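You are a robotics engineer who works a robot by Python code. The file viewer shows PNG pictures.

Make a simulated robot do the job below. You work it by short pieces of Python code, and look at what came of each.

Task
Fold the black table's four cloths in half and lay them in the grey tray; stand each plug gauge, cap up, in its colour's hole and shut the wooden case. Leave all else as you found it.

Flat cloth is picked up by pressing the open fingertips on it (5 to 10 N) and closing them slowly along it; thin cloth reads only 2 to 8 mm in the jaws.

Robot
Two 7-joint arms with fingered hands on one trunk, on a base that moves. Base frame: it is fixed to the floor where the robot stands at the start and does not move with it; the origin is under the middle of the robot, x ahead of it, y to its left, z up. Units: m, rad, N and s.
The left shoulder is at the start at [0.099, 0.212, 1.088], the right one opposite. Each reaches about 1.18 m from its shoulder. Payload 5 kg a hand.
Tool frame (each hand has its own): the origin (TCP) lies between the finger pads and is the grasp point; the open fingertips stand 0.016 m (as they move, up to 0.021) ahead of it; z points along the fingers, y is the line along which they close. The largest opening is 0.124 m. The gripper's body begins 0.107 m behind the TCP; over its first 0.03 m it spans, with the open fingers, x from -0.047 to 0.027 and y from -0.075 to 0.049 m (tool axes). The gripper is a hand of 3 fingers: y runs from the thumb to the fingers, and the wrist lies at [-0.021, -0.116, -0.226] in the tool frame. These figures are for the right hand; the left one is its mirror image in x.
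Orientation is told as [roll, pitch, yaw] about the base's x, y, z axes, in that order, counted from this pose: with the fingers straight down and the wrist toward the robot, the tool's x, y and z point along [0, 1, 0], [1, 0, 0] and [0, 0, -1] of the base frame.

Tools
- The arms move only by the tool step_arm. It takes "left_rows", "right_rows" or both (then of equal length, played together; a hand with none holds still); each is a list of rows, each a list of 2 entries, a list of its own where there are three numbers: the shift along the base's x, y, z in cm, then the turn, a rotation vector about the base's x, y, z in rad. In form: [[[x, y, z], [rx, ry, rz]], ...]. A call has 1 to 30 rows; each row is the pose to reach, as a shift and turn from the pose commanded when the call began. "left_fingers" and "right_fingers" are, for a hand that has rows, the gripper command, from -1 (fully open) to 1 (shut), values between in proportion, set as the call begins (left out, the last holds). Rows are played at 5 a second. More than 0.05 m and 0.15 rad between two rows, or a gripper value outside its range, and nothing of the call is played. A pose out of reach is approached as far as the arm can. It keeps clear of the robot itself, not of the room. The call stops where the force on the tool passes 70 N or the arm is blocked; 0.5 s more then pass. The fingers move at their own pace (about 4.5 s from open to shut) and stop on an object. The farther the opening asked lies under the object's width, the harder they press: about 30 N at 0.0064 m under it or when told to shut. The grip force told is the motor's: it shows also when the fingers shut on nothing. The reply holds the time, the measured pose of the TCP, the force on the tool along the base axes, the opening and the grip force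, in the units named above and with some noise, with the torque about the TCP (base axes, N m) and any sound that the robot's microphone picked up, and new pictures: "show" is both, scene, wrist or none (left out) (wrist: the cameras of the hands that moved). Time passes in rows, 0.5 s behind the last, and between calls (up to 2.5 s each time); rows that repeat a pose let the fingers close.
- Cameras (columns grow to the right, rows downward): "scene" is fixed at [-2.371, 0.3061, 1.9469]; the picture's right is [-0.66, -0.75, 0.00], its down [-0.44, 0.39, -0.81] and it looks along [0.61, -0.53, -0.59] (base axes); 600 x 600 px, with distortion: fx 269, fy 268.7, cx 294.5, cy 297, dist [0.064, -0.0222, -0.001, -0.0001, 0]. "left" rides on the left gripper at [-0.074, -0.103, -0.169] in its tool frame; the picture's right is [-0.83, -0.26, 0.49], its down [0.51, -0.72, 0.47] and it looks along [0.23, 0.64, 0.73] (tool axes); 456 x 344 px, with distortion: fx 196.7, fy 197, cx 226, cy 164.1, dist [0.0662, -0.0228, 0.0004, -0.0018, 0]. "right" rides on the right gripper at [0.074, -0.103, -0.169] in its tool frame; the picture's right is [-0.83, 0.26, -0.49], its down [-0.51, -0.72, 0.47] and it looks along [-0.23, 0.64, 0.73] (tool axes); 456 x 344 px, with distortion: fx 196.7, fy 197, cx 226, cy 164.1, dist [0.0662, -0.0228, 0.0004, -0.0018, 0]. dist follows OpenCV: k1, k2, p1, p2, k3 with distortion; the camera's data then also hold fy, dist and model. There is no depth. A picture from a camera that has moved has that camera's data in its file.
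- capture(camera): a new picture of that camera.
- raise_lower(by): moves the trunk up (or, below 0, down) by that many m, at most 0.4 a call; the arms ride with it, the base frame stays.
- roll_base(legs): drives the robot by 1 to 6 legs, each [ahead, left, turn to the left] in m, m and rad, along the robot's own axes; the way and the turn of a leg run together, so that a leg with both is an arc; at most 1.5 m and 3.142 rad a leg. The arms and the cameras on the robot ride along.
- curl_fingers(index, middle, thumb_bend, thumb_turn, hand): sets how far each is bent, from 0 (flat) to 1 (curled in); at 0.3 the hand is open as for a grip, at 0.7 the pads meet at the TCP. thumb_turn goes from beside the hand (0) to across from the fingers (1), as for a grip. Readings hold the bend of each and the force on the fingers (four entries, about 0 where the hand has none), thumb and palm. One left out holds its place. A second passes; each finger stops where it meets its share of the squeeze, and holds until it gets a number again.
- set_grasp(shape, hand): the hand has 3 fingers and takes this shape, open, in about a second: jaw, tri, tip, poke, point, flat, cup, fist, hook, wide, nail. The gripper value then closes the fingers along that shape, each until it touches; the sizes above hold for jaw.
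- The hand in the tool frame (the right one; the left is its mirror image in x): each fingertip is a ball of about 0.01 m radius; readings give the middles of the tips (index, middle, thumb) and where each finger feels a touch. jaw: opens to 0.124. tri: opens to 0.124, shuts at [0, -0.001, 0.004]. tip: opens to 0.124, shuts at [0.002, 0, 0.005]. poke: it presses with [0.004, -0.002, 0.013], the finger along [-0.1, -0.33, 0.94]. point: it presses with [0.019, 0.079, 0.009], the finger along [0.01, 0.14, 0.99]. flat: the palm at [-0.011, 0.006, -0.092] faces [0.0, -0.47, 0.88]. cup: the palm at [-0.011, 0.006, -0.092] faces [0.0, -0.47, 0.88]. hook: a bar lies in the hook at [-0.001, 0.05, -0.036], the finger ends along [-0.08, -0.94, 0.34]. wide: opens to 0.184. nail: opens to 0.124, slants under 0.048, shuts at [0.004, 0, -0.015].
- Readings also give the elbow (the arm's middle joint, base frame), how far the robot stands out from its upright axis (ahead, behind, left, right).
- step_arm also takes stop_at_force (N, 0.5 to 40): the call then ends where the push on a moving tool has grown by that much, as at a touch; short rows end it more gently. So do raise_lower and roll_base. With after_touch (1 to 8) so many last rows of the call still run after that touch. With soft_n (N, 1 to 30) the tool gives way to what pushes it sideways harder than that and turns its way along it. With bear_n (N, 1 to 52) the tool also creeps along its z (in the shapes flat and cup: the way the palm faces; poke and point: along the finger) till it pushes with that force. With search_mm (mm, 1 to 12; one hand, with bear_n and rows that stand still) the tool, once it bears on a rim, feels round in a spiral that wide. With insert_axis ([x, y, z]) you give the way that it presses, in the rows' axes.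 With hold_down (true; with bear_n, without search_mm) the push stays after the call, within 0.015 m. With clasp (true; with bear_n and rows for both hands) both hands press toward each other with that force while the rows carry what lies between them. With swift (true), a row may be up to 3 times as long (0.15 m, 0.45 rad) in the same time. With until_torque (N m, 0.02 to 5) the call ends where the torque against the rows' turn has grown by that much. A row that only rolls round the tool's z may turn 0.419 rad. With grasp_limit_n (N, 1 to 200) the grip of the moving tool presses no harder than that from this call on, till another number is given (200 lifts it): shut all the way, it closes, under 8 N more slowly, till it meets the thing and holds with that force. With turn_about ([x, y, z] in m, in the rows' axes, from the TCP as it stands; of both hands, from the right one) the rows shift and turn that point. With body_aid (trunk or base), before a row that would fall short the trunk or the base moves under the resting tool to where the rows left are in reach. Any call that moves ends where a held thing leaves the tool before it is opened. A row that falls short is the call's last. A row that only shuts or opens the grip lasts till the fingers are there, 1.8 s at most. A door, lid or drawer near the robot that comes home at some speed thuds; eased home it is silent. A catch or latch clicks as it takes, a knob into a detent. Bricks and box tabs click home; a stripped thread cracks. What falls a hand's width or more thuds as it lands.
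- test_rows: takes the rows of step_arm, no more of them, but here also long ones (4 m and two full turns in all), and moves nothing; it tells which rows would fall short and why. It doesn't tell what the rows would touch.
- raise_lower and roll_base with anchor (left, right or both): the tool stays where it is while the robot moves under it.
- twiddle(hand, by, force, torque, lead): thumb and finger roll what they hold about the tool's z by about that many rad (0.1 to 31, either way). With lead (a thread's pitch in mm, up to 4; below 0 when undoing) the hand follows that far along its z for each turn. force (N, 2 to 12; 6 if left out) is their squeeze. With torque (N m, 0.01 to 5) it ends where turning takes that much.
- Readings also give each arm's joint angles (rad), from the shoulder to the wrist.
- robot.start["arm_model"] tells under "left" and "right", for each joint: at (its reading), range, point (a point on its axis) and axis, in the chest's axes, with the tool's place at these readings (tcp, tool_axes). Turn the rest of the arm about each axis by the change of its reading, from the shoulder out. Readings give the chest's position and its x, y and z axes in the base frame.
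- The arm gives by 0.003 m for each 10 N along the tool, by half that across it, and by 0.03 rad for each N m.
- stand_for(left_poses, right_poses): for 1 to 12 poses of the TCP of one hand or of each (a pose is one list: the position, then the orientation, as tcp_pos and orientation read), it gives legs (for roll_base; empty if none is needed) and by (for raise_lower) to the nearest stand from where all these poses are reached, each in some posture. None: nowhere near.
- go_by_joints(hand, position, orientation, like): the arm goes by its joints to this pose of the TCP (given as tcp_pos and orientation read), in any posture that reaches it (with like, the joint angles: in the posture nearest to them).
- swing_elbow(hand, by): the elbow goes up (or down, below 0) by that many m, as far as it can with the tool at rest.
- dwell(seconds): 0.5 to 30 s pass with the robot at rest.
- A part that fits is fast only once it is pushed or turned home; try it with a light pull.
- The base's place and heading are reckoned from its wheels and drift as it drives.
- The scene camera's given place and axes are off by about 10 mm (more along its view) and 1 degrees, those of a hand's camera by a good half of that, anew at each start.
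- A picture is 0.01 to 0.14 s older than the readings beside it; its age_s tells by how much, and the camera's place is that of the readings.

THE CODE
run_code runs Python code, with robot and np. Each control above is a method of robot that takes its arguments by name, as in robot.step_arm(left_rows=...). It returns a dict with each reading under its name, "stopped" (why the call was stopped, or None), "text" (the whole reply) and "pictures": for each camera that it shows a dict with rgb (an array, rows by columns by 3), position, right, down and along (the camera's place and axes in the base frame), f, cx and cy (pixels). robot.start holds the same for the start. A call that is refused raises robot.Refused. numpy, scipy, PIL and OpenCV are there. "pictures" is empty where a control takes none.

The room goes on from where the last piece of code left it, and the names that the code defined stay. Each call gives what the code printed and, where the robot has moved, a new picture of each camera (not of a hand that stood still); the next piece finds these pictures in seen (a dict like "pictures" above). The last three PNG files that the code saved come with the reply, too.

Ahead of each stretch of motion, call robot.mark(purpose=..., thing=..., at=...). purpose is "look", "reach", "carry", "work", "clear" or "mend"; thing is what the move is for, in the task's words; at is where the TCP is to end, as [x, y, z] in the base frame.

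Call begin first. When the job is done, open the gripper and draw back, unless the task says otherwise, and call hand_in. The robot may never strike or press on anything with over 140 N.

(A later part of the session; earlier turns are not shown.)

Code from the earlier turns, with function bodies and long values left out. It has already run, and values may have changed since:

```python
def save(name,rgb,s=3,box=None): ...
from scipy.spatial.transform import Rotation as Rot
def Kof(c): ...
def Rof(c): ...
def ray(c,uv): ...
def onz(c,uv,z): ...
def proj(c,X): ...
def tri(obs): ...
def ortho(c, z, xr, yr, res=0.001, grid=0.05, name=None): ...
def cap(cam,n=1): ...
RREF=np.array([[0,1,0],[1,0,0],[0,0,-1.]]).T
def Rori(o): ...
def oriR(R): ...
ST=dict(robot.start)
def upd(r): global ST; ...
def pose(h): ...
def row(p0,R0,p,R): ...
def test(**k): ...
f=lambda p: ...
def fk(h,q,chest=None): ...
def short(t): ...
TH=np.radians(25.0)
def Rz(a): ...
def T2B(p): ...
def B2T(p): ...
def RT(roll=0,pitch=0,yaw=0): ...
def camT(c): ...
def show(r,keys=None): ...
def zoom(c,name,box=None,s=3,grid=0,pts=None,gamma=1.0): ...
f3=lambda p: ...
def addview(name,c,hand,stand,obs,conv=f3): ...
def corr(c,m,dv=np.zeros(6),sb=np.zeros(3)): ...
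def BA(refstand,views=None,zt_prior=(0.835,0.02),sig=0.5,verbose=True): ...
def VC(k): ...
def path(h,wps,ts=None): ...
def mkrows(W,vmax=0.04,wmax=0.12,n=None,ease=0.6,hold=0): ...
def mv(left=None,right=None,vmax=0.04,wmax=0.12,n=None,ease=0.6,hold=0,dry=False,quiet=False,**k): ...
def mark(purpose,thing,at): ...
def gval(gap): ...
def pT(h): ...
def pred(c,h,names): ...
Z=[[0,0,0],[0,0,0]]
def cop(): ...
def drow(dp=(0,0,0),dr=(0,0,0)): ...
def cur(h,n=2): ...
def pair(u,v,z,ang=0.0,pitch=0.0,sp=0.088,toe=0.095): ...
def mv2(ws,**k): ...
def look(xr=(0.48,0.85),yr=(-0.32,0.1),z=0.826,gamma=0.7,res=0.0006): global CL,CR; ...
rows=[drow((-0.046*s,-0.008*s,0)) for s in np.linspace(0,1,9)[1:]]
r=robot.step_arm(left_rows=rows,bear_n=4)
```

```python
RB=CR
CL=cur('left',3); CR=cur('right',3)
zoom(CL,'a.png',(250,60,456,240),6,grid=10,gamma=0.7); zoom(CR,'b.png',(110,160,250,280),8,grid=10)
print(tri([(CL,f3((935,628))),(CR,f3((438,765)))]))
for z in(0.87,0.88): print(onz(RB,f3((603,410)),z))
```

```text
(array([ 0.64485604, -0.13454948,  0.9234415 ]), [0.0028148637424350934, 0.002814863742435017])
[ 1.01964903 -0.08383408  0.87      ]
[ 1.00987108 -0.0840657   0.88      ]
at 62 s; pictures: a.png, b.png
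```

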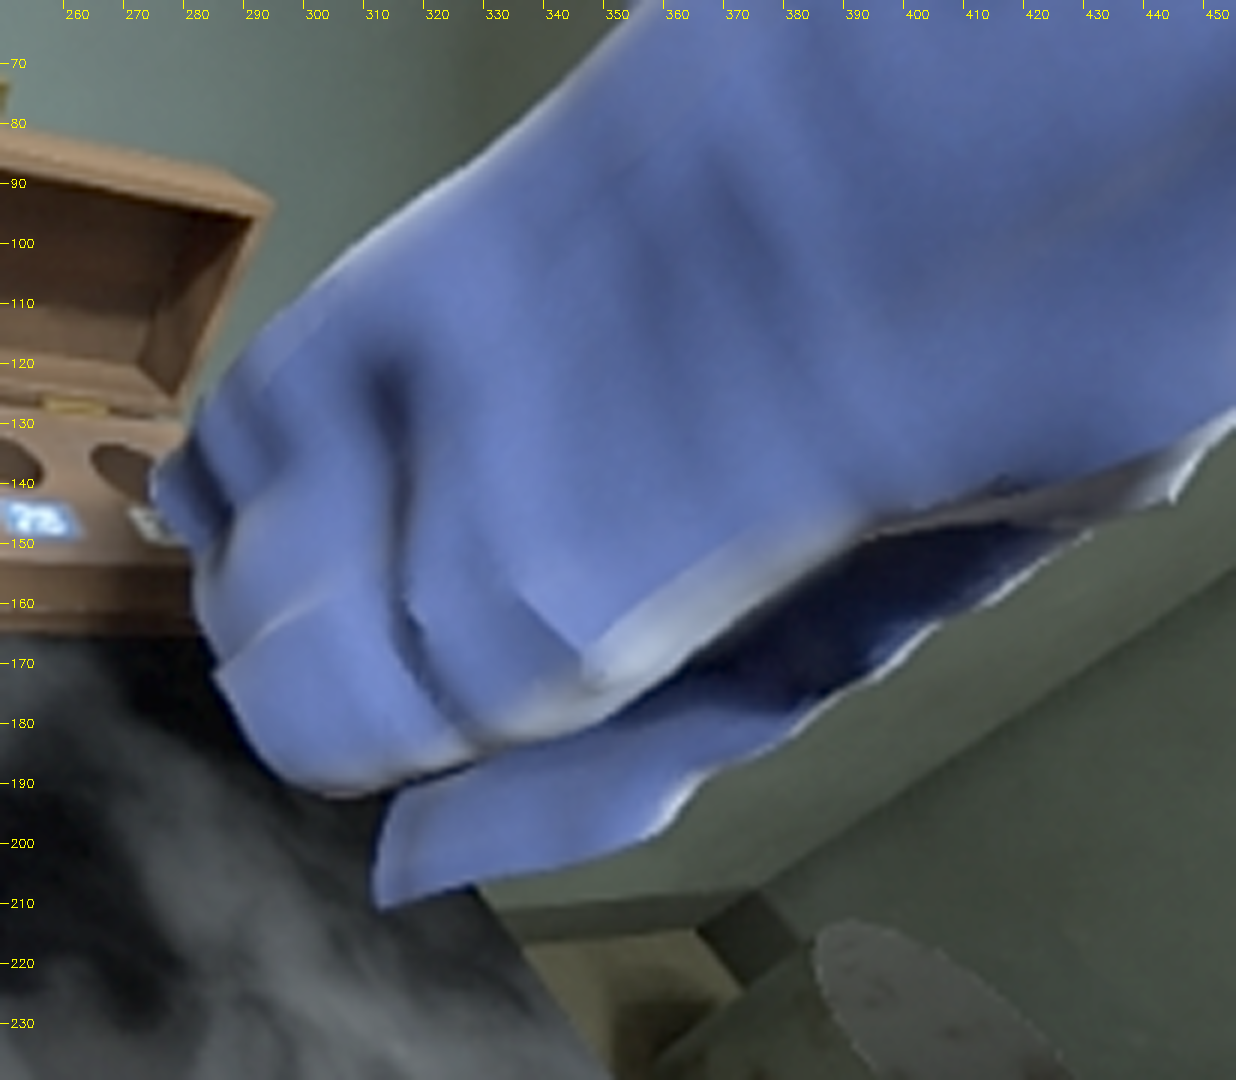

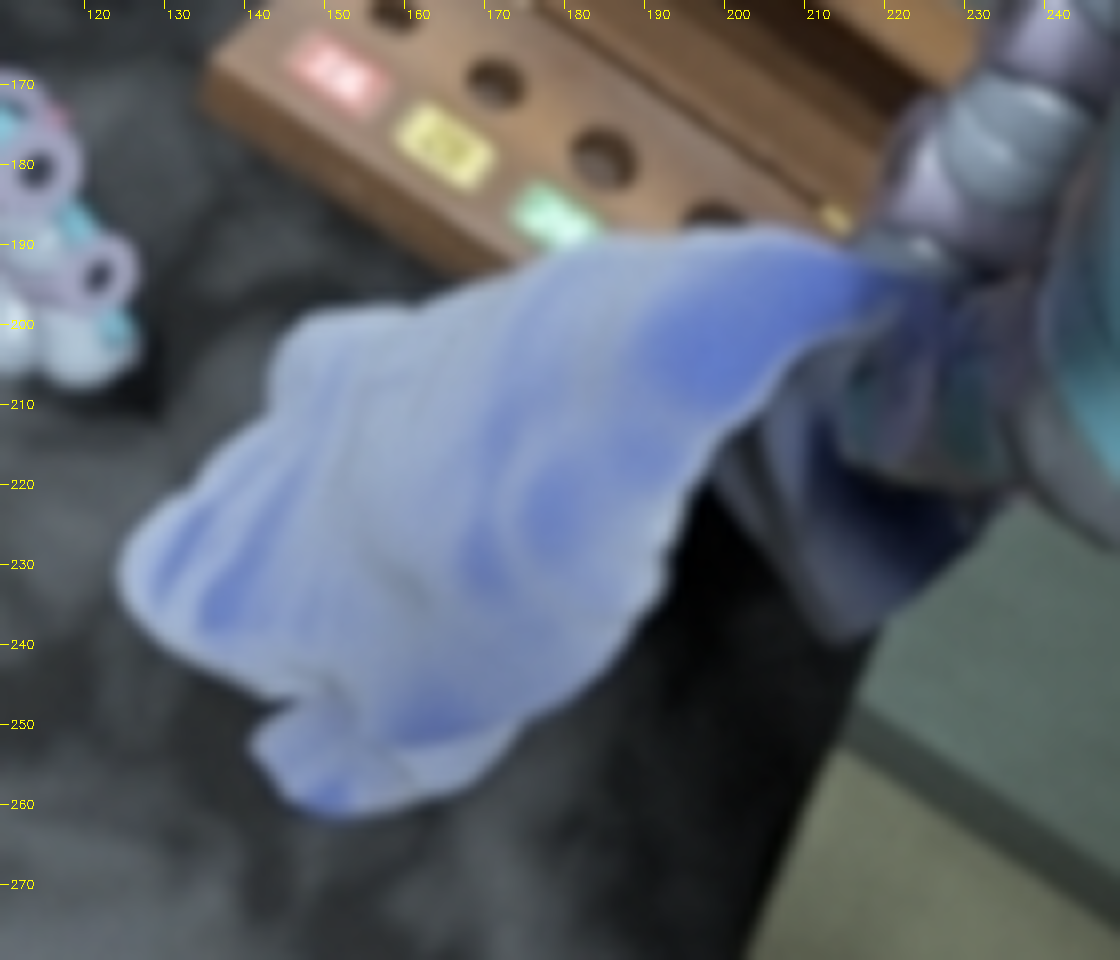

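```python
for n,a,b in [('A',(298,189),(124.5,231)),('B',(312,211),(141,252.5)),('C',(275,141),(146,199)),('D',(286,172),(133,221)),('E',(360,198),(153,262)),('F',(347,172),(146,243)),('G',(445,143),(192,235))]:
    x,e=tri([(CL,a),(CR,b)]); print(n,x.round(3),np.round(e,4),'from pinch',np.linalg.norm(x-pT('right')+[0,0,0.005]).round(3))
def epi(c1,uv,c2,ds):
    o,d=ray(c1,uv); return proj(c2,[o+d*s for s in ds])
print(epi(CL,(275,141),CR,np.arange(0.2,0.36,0.02)).round(0))
print(CL['position'],CR['position'])
```

```text
A [ 0.646 -0.082  0.968] [0.0016 0.0016] from pinch 0.205
B [ 0.641 -0.125  0.93 ] [0.0008 0.0008] from pinch 0.231
C [ 0.702 -0.079  0.978] [0.0042 0.0042] from pinch 0.196
D [ 0.666 -0.082  0.966] [0.0008 0.0008] from pinch 0.204
E [ 0.63  -0.147  0.969] [0.0006 0.0006] from pinch 0.194
F [ 0.643 -0.119  0.991] [0.0005 0.0005] from pinch 0.173
G [ 0.652 -0.171  1.04 ] [0.019 0.019] from pinch 0.119
[[141. 204.]
 [151. 204.]
 [159. 203.]
 [167. 203.]
 [174. 203.]
 [180. 203.]
 [186. 203.]
 [191. 202.]]
[0.56603898 0.04431195 1.07802381] [ 0.55936231 -0.09496115  1.34064828]
at 62 s; pictures: none, as the robot has not moved
```

```python
B,_=tri([(CL,(312,211)),(CR,(141,252.5))]); E,_=tri([(CL,(360,198)),(CR,(153,262))])
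e1=(E-B)/np.linalg.norm(E-B)
o,d=ray(CL,(315,192)); s=(B-o)@e1/(d@e1); Q=o+d*s; e2=(Q-B)/np.linalg.norm(Q-B); print(B,e1,e2,np.linalg.norm(Q-B),np.cross(e1,e2))
print(proj(CR,[Q,B+0.05*e2]))
def Rhs(phi,yaw=0): return Rz(TH+yaw)@Rot.from_euler('y',-phi).as_matrix()@Rz(-np.pi/2)@RREF
for phi,yaw in((1.2,0),(1.4,0),(1.2,-0.4),(1.2,0.4)):
    mv(left=[((0.60,-0.08,0.95),Rhs(phi*0.7,yaw+0.3)),((0.59,-0.135,0.975),Rhs(phi,yaw)),((0.655,-0.135,0.955),Rhs(phi,yaw))],dry=True)
```

```text
[ 0.64083785 -0.12538948  0.93045786] [-0.23887752 -0.48445854  0.84156845] [ 0.62777209 -0.73824076 -0.24678492] 0.05331336767933171 [0.74083719 0.46936181 0.48047867]
[[168.23082767 246.4283957 ]
 [166.71461235 246.7386847 ]]
Traceback (most recent call last):
  File "code33", line 8, in <module>
    mv(left=[((0.60,-0.08,0.95),Rhs(phi*0.7,yaw+0.3)),((0.59,-0.135,0.975),Rhs(phi,yaw)),((0.655,-0.135,0.955),Rhs(phi,yaw))],dry=True)
    ~~^^^^^^^^^^^^^^^^^^^^^^^^^^^^^^^^^^^^^^^^^^^^^^^^^^^^^^^^^^^^^^^^^^^^^^^^^^^^^^^^^^^^^^^^^^^^^^^^^^^^^^^^^^^^^^^^^^^^^^^^^^^^^^^^^
  File "code11", line 25, in mv
    assert N<=30,N
           ^^^^^
AssertionError: 32
at 62 s; pictures: none, as the robot has not moved
```

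```python
def linedir(pl0,pl1,pr0,pr1):
    n1=np.cross(ray(CL,pl0)[1],ray(CL,pl1)[1]); n2=np.cross(ray(CR,pr0)[1],ray(CR,pr1)[1]); d=np.cross(n1,n2); return d/np.linalg.norm(d)
print('e2',linedir((312,211),(313.5,195),(141,252.5),(146,247)))
print('e1',linedir((312,211),(345,203),(141,252.5),(147,260)))
print(tri([(CL,(315,192)),(CR,(146,247))]))
for uv in[(312,211),(335,205),(358,198),(368,187),(382,181),(405,164),(430,149)]:
    print(uv,epi(CL,uv,CR,np.arange(0.2,0.27,0.01)).round(0).tolist())
pts=[]
zoom(CR,'b.png',(120,220,200,275),14,grid=10,pts=np.vstack([epi(CL,uv,CR,np.arange(0.2,0.29,0.005)) for uv in[(312,211),(358,198),(315,192),(382,181)]]));
```

```text
e2 [ 0.70091768 -0.0997009   0.70623943]
e1 [ 0.30721981  0.33863171 -0.88935064]
(array([ 0.65035901, -0.12520984,  0.94795503]), [0.0031585041704377103, 0.0031585041704371756])
(312, 211) [[125.0, 248.0], [130.0, 249.0], [134.0, 250.0], [139.0, 251.0], [143.0, 252.0], [146.0, 253.0], [150.0, 253.0], [154.0, 254.0]]
(335, 205) [[132.0, 253.0], [137.0, 254.0], [142.0, 255.0], [146.0, 256.0], [150.0, 257.0], [155.0, 258.0], [159.0, 259.0], [162.0, 260.0]]
(358, 198) [[138.0, 257.0], [143.0, 258.0], [148.0, 259.0], [153.0, 261.0], [158.0, 262.0], [162.0, 263.0], [166.0, 264.0], [171.0, 265.0]]
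(368, 187) [[143.0, 255.0], [149.0, 256.0], [154.0, 258.0], [159.0, 259.0], [164.0, 260.0], [168.0, 261.0], [173.0, 262.0], [177.0, 263.0]]
(382, 181) [[147.0, 257.0], [152.0, 258.0], [158.0, 259.0], [163.0, 260.0], [168.0, 262.0], [173.0, 263.0], [177.0, 264.0], [182.0, 265.0]]
(405, 164) [[154.0, 256.0], [160.0, 257.0], [166.0, 259.0], [171.0, 260.0], [177.0, 261.0], [182.0, 262.0], [187.0, 263.0], [192.0, 264.0]]
(430, 149) [[159.0, 256.0], [165.0, 258.0], [172.0, 259.0], [178.0, 260.0], [184.0, 262.0], [189.0, 263.0], [195.0, 264.0], [200.0, 265.0]]
at 62 s; pictures: b.png
```

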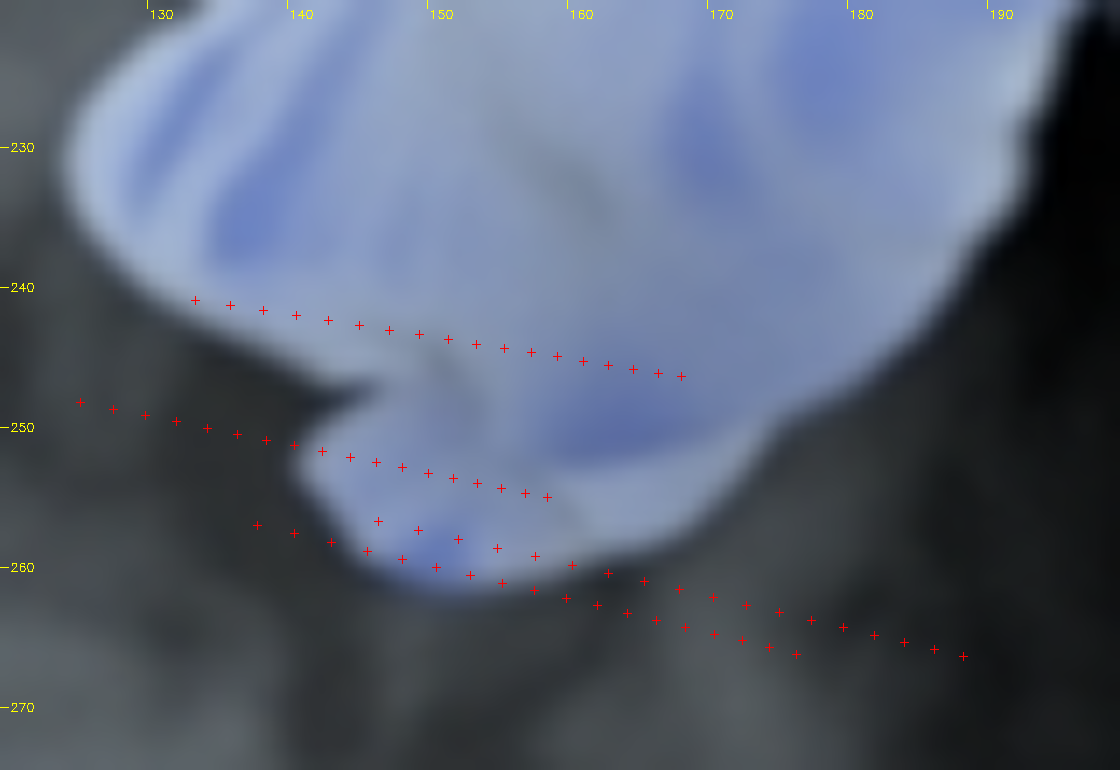

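```python
from scipy.spatial.transform import Slerp
def sl(Ra,Rb,t): return Slerp([0,1],Rot.from_matrix([Ra,Rb]))(t).as_matrix()
Rg=Rhs(1.3,0.0); R_0=pose('left')[1]
w=[((0.605,-0.045,0.935),sl(R_0,Rg,0.35)),((0.58,-0.12,0.972),sl(R_0,Rg,0.85)),((0.60,-0.143,0.975),Rg)]
mv(left=w+[((0.651,-0.143,0.964),Rg)],wmax=0.145,ease=0.3,dry=True)
mark('mend','blue cloth',(0.651,-0.143,0.964))
mv(left=w,wmax=0.14,ease=0.3,left_fingers=gval(0.05))
look()
```

```text
23 rows every row is in reach
t 66.6 stopped: None
left T [ 0.6003 -0.1429  0.9746] ori [ 1.307 -0.002 -1.565] F [0.8 0.1 0.8] gap 0.051 grip 0.1 ff [0.0, 0.0, 0.1, 0.0, 0.0, 0.1] elbow [0.54 0.34 1.25]
right T [ 0.6802 -0.1597  1.1599] ori [-0.002  0.002  0.1  ] F [ 0.   0.3 -0.3] gap 0.0 grip 15.1 ff [0.0, 0.0, 0.0, 0.0, 0.1, 0.0] elbow [ 0.4  -0.53  1.15]
base T [-0.003  0.048] 0.0087
  > left joints allow a turn about the tool's z of: [3.142, -3.142]
at 67 s; pictures: scene, left, a.png, b.png, c.png
```

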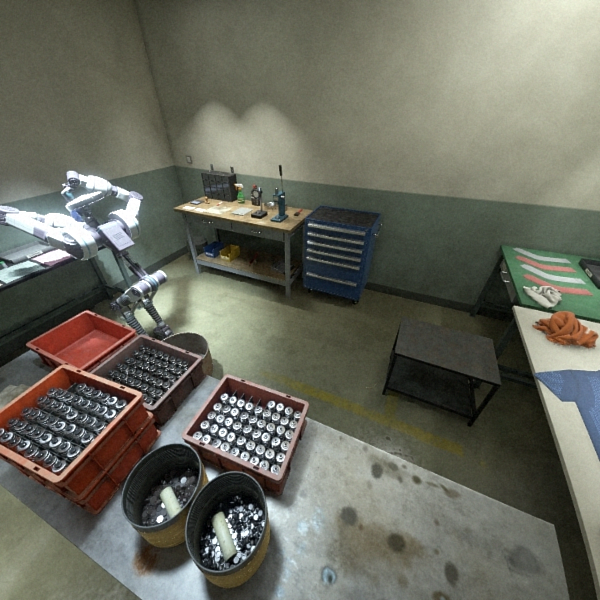

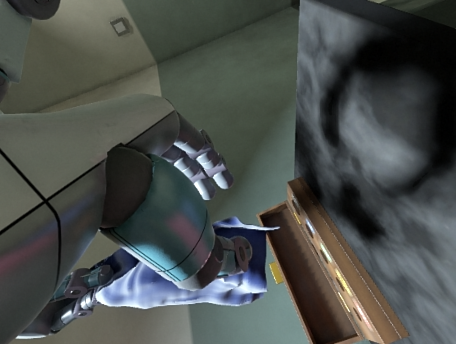

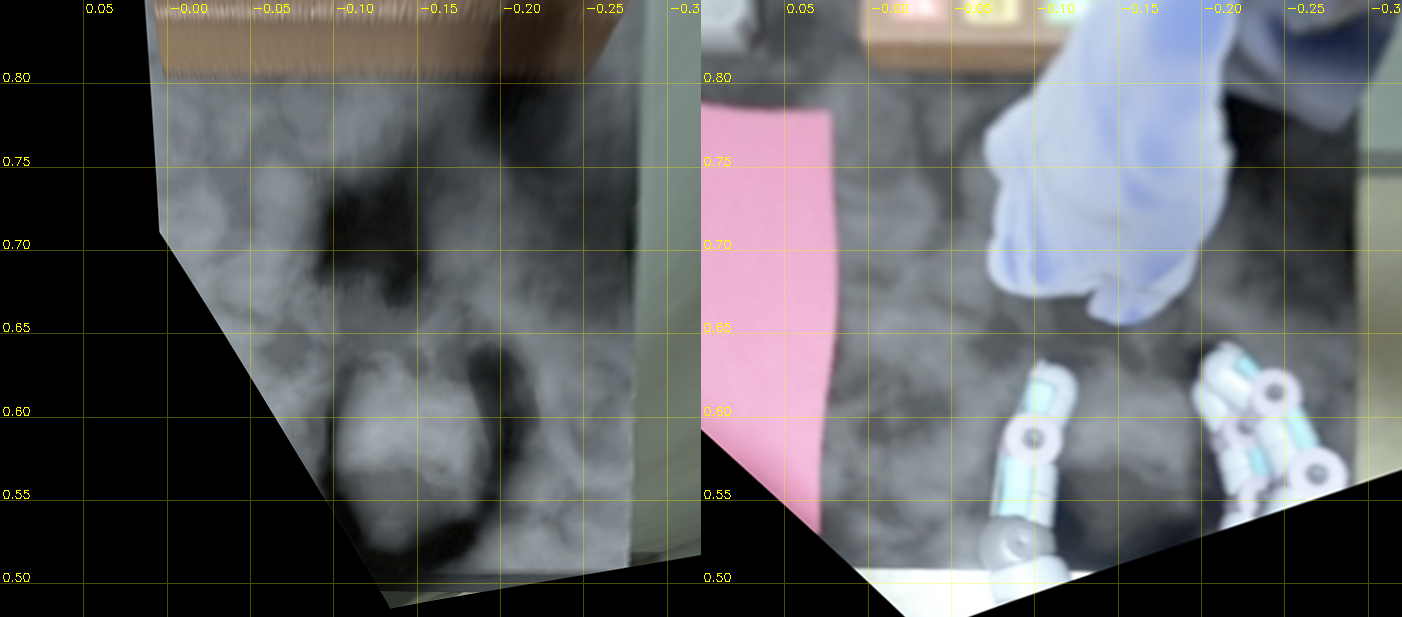

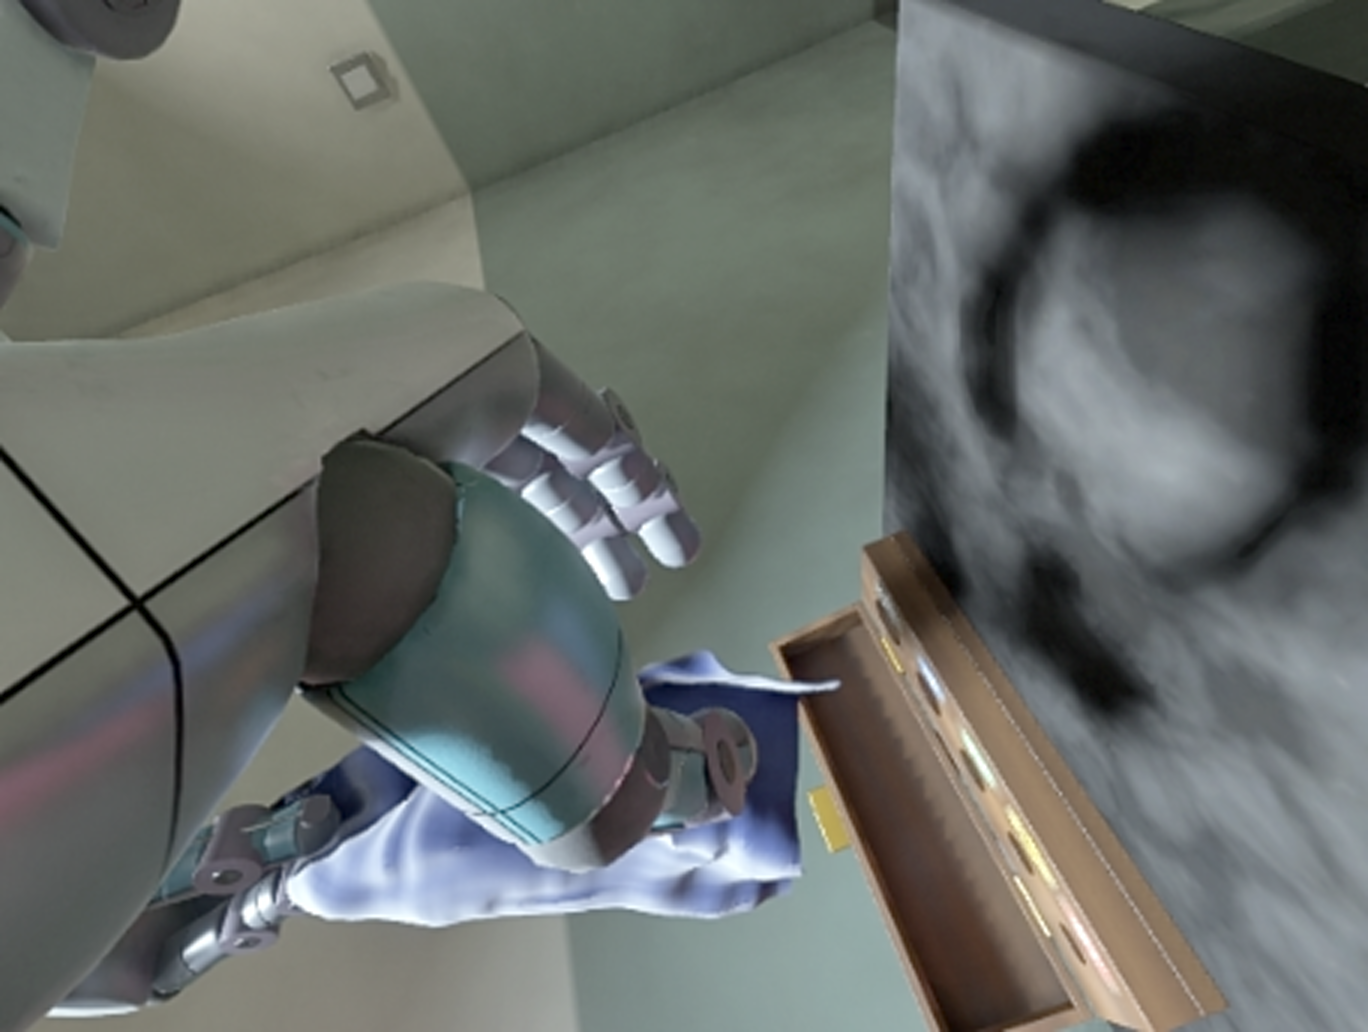

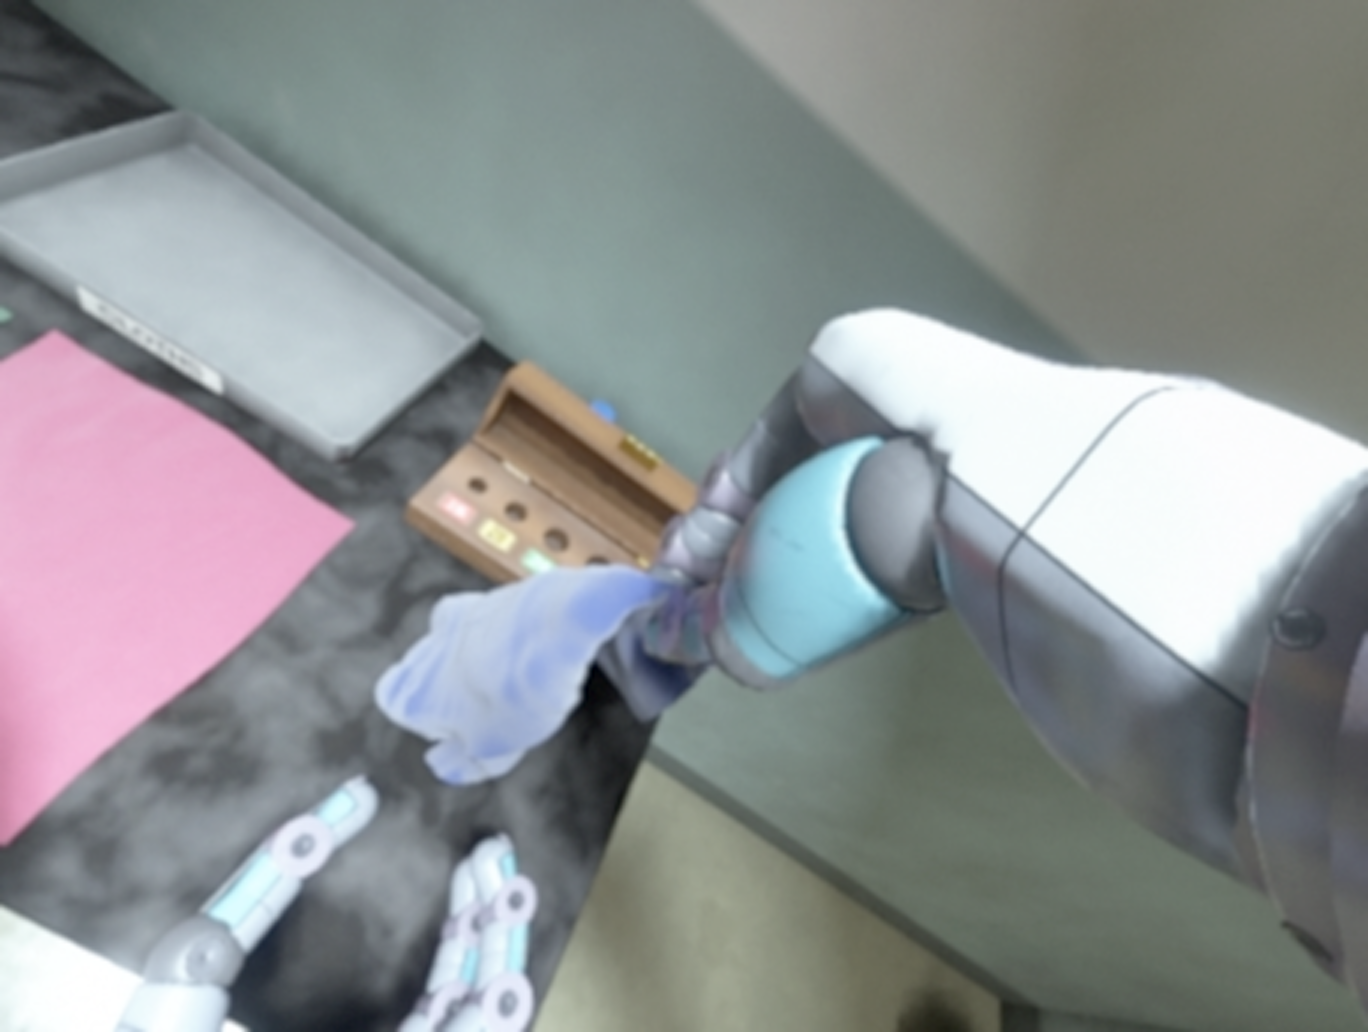

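```python
Bn,e=tri([(CL,f3((838,686))),(CR,f3((426,757)))]); print(Bn,e)
En,e=tri([(CL,f3((705,652))),(CR,f3((460,783)))]); print(En,e)
g=np.array([0.652,-0.139,0.963])
mv(left=[(g,Rg)],vmax=0.015,left_fingers=gval(0.042),quiet=True)
zoom(cur('left'),'a.png',gamma=0.7)
r=robot.step_arm(left_rows=[Z],left_fingers=1,grasp_limit_n=15); show(r); print(ST['left_fingertips'],ST['left_bend'])
zoom(cur('left'),'b.png',gamma=0.7);zoom(cur('right'),'c.png',gamma=0.9);
```

```text
[ 0.64312241 -0.12205741  0.92891631] [0.00412111365876109, 0.004121113658761069]
[ 0.63217658 -0.14428154  0.96871116] [0.0019261060480155285, 0.0019261060480154628]
t 71.1 stopped: None
left T [ 0.6517 -0.1386  0.9632] ori [ 1.297  0.002 -1.572] F [0.7 0.2 0.4] gap 0.0 grip 15.2 ff [0.0, 0.0, 0.1, 0.1, 0.0, 0.1] elbow [0.54 0.36 1.24]
right T [ 0.6802 -0.1596  1.1599] ori [-0.002  0.002  0.1  ] F [ 0.4  0.5 -0.3] gap 0.0 grip 15.5 ff [0.2, 0.0, 0.0, 0.0, 0.0, 0.0] elbow [ 0.4  -0.53  1.15]
base T [-0.003  0.048] 0.0087
  > left joints allow a turn about the tool's z of: [3.316, -3.142]
[[-0.009, 0.0027, 0.0052], [0.015, 0.0034, 0.0046], [0.0018, -0.0096, 0.0041]] [0.71, 0.71, 0.7, 1.0]
at 71 s; pictures: scene, left, a.png, b.png, c.png
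```

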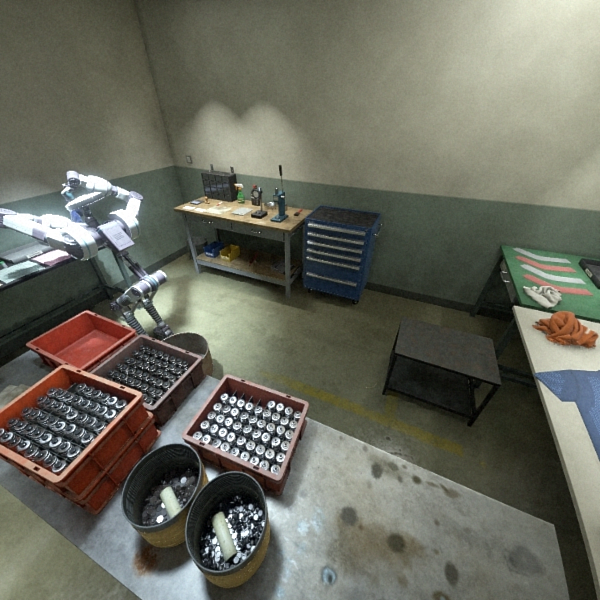

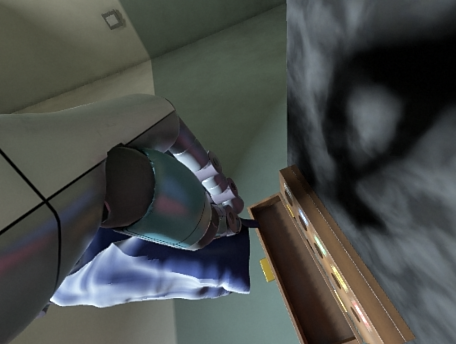

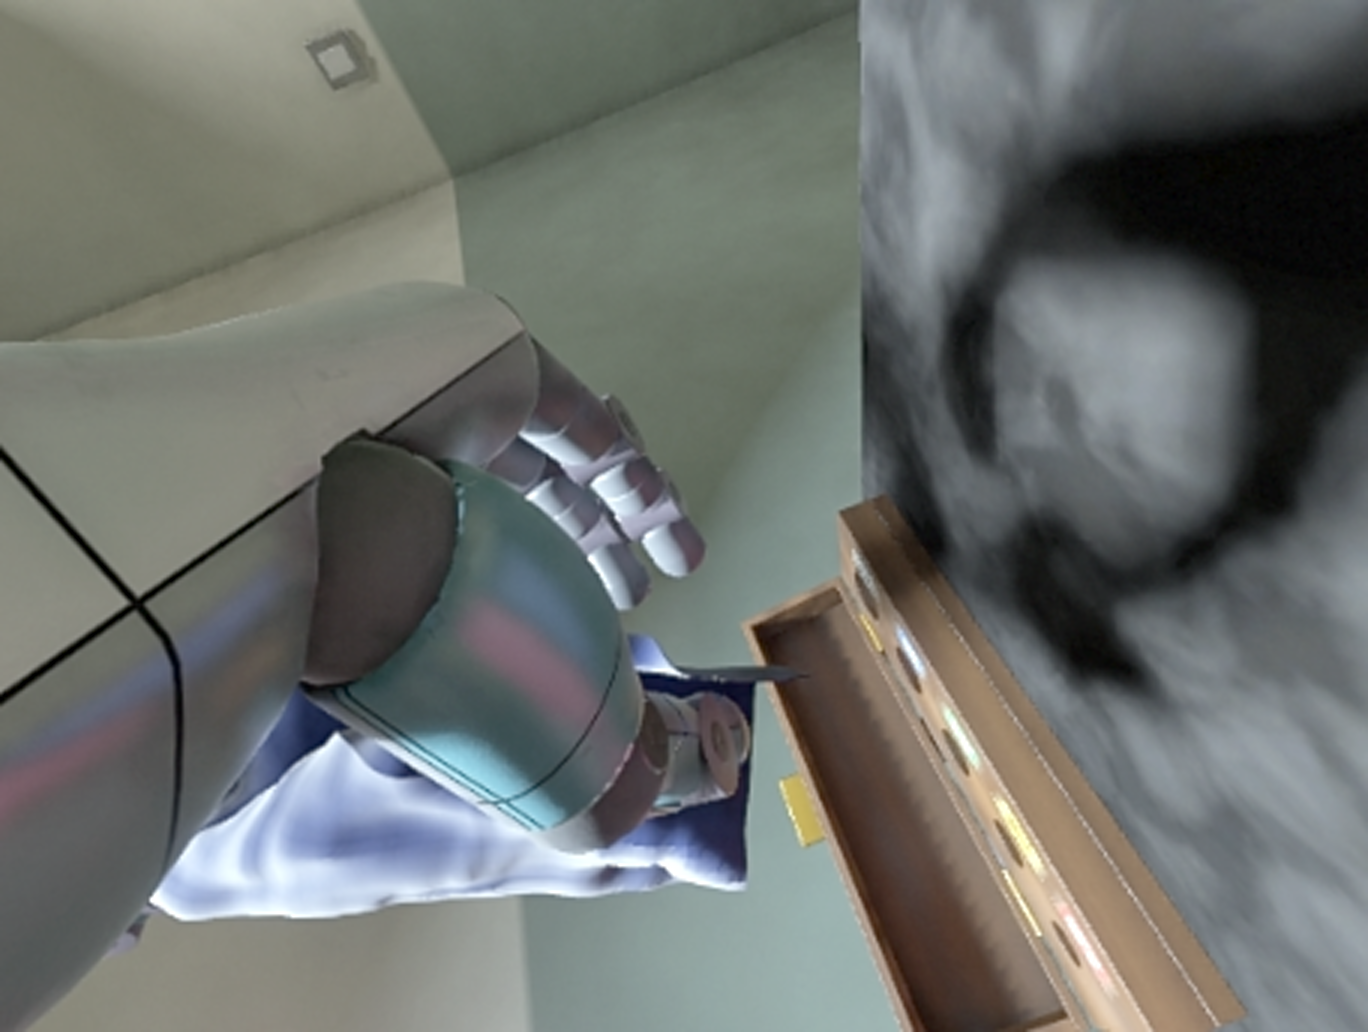

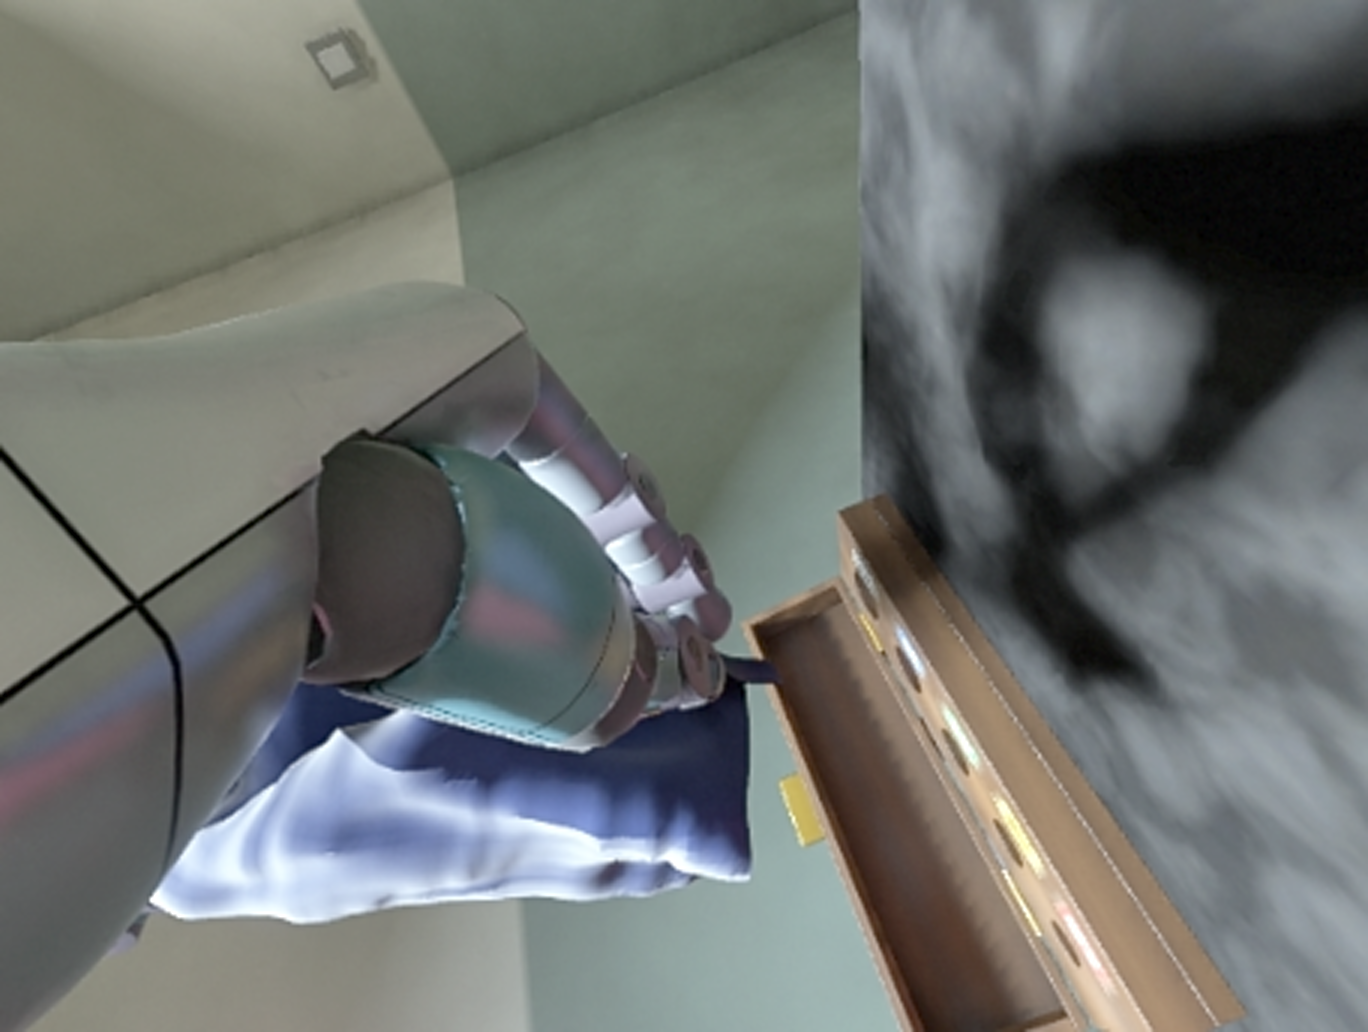

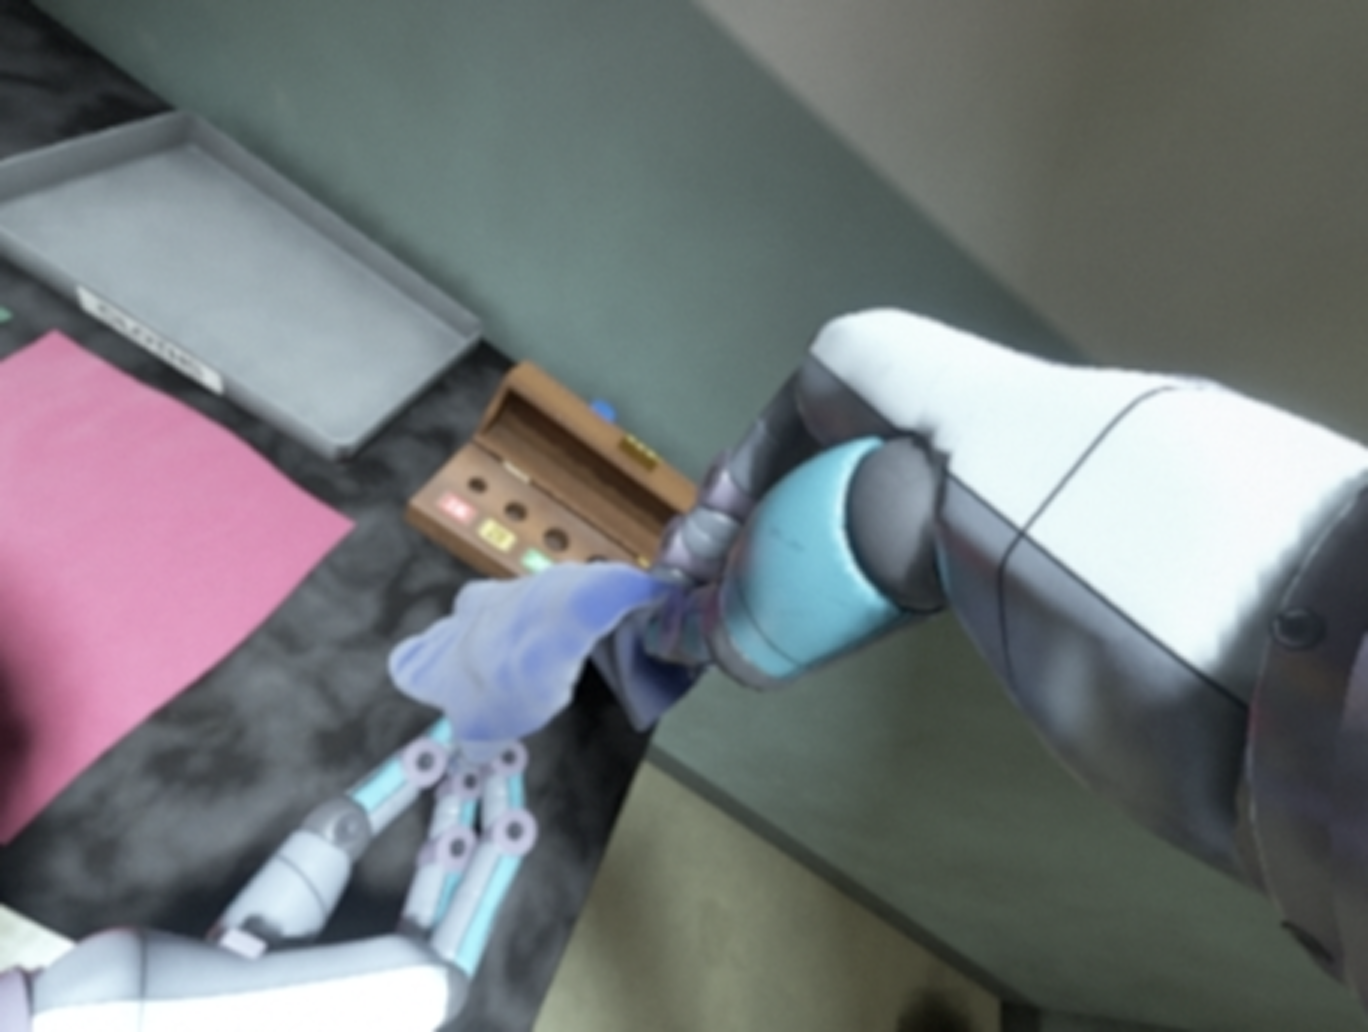

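```python
pl,pr=pT('left'),pT('right'); m0=(pl+pr)/2; m1=np.array([0.66,-0.10,1.16])
Rl1=RT(0,0,-1.2); WL=[];WR=[]
for s in(0.25,0.5,0.75,1.0):
    a=0.105+s*(1.95-0.105); L_=0.2-0.025*min(1,2*s); d=np.array([0.14+0.1*s,-np.sin(a),np.cos(a)]); d/=np.linalg.norm(d); m=m0+(m1-m0)*s
    WL.append((m-L_/2*d,sl(Rg,Rl1,s))); WR.append((m+L_/2*d,RT(0.3*s,0,0.1+0.1*s)))
print([w[0].round(3) for w in WL],[w[0].round(3) for w in WR])
mark('mend','blue cloth',WL[-1][0])
mv(left=WL,right=WR,vmax=0.025,wmax=0.12)
look()
```

```text
[array([ 0.649, -0.087,  1.008]), array([ 0.647, -0.051,  1.066]), array([ 0.643, -0.027,  1.128]), array([ 0.64 , -0.021,  1.191])] [array([ 0.68 , -0.186,  1.164]), array([ 0.679, -0.198,  1.155]), array([ 0.68 , -0.198,  1.142]), array([ 0.68 , -0.179,  1.129])]
t 74.9 stopped: None
left T [ 0.6395 -0.0214  1.1921] ori [ 0.004 -0.002 -1.202] F [ 0.2  0.  -0.1] gap 0.0 grip 14.6 ff [0.1, 0.0, 0.0, 0.1, 0.0, 0.1] elbow [0.48 0.49 1.28]
right T [ 0.6806 -0.179   1.1286] ori [ 0.302 -0.004  0.196] F [ 0.8 -0.2 -0.5] gap 0.0 grip 14.9 ff [0.0, 0.0, 0.0, 0.0, 0.0, 0.1] elbow [ 0.34 -0.57  1.1 ]
base T [-0.003  0.048] 0.0087
  > left joints allow a turn about the tool's z of: [2.094, -2.269]
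  > right joints allow a turn about the tool's z of: [2.094, -2.967]
at 75 s; pictures: scene, right, left, a.png, b.png, c.png
```

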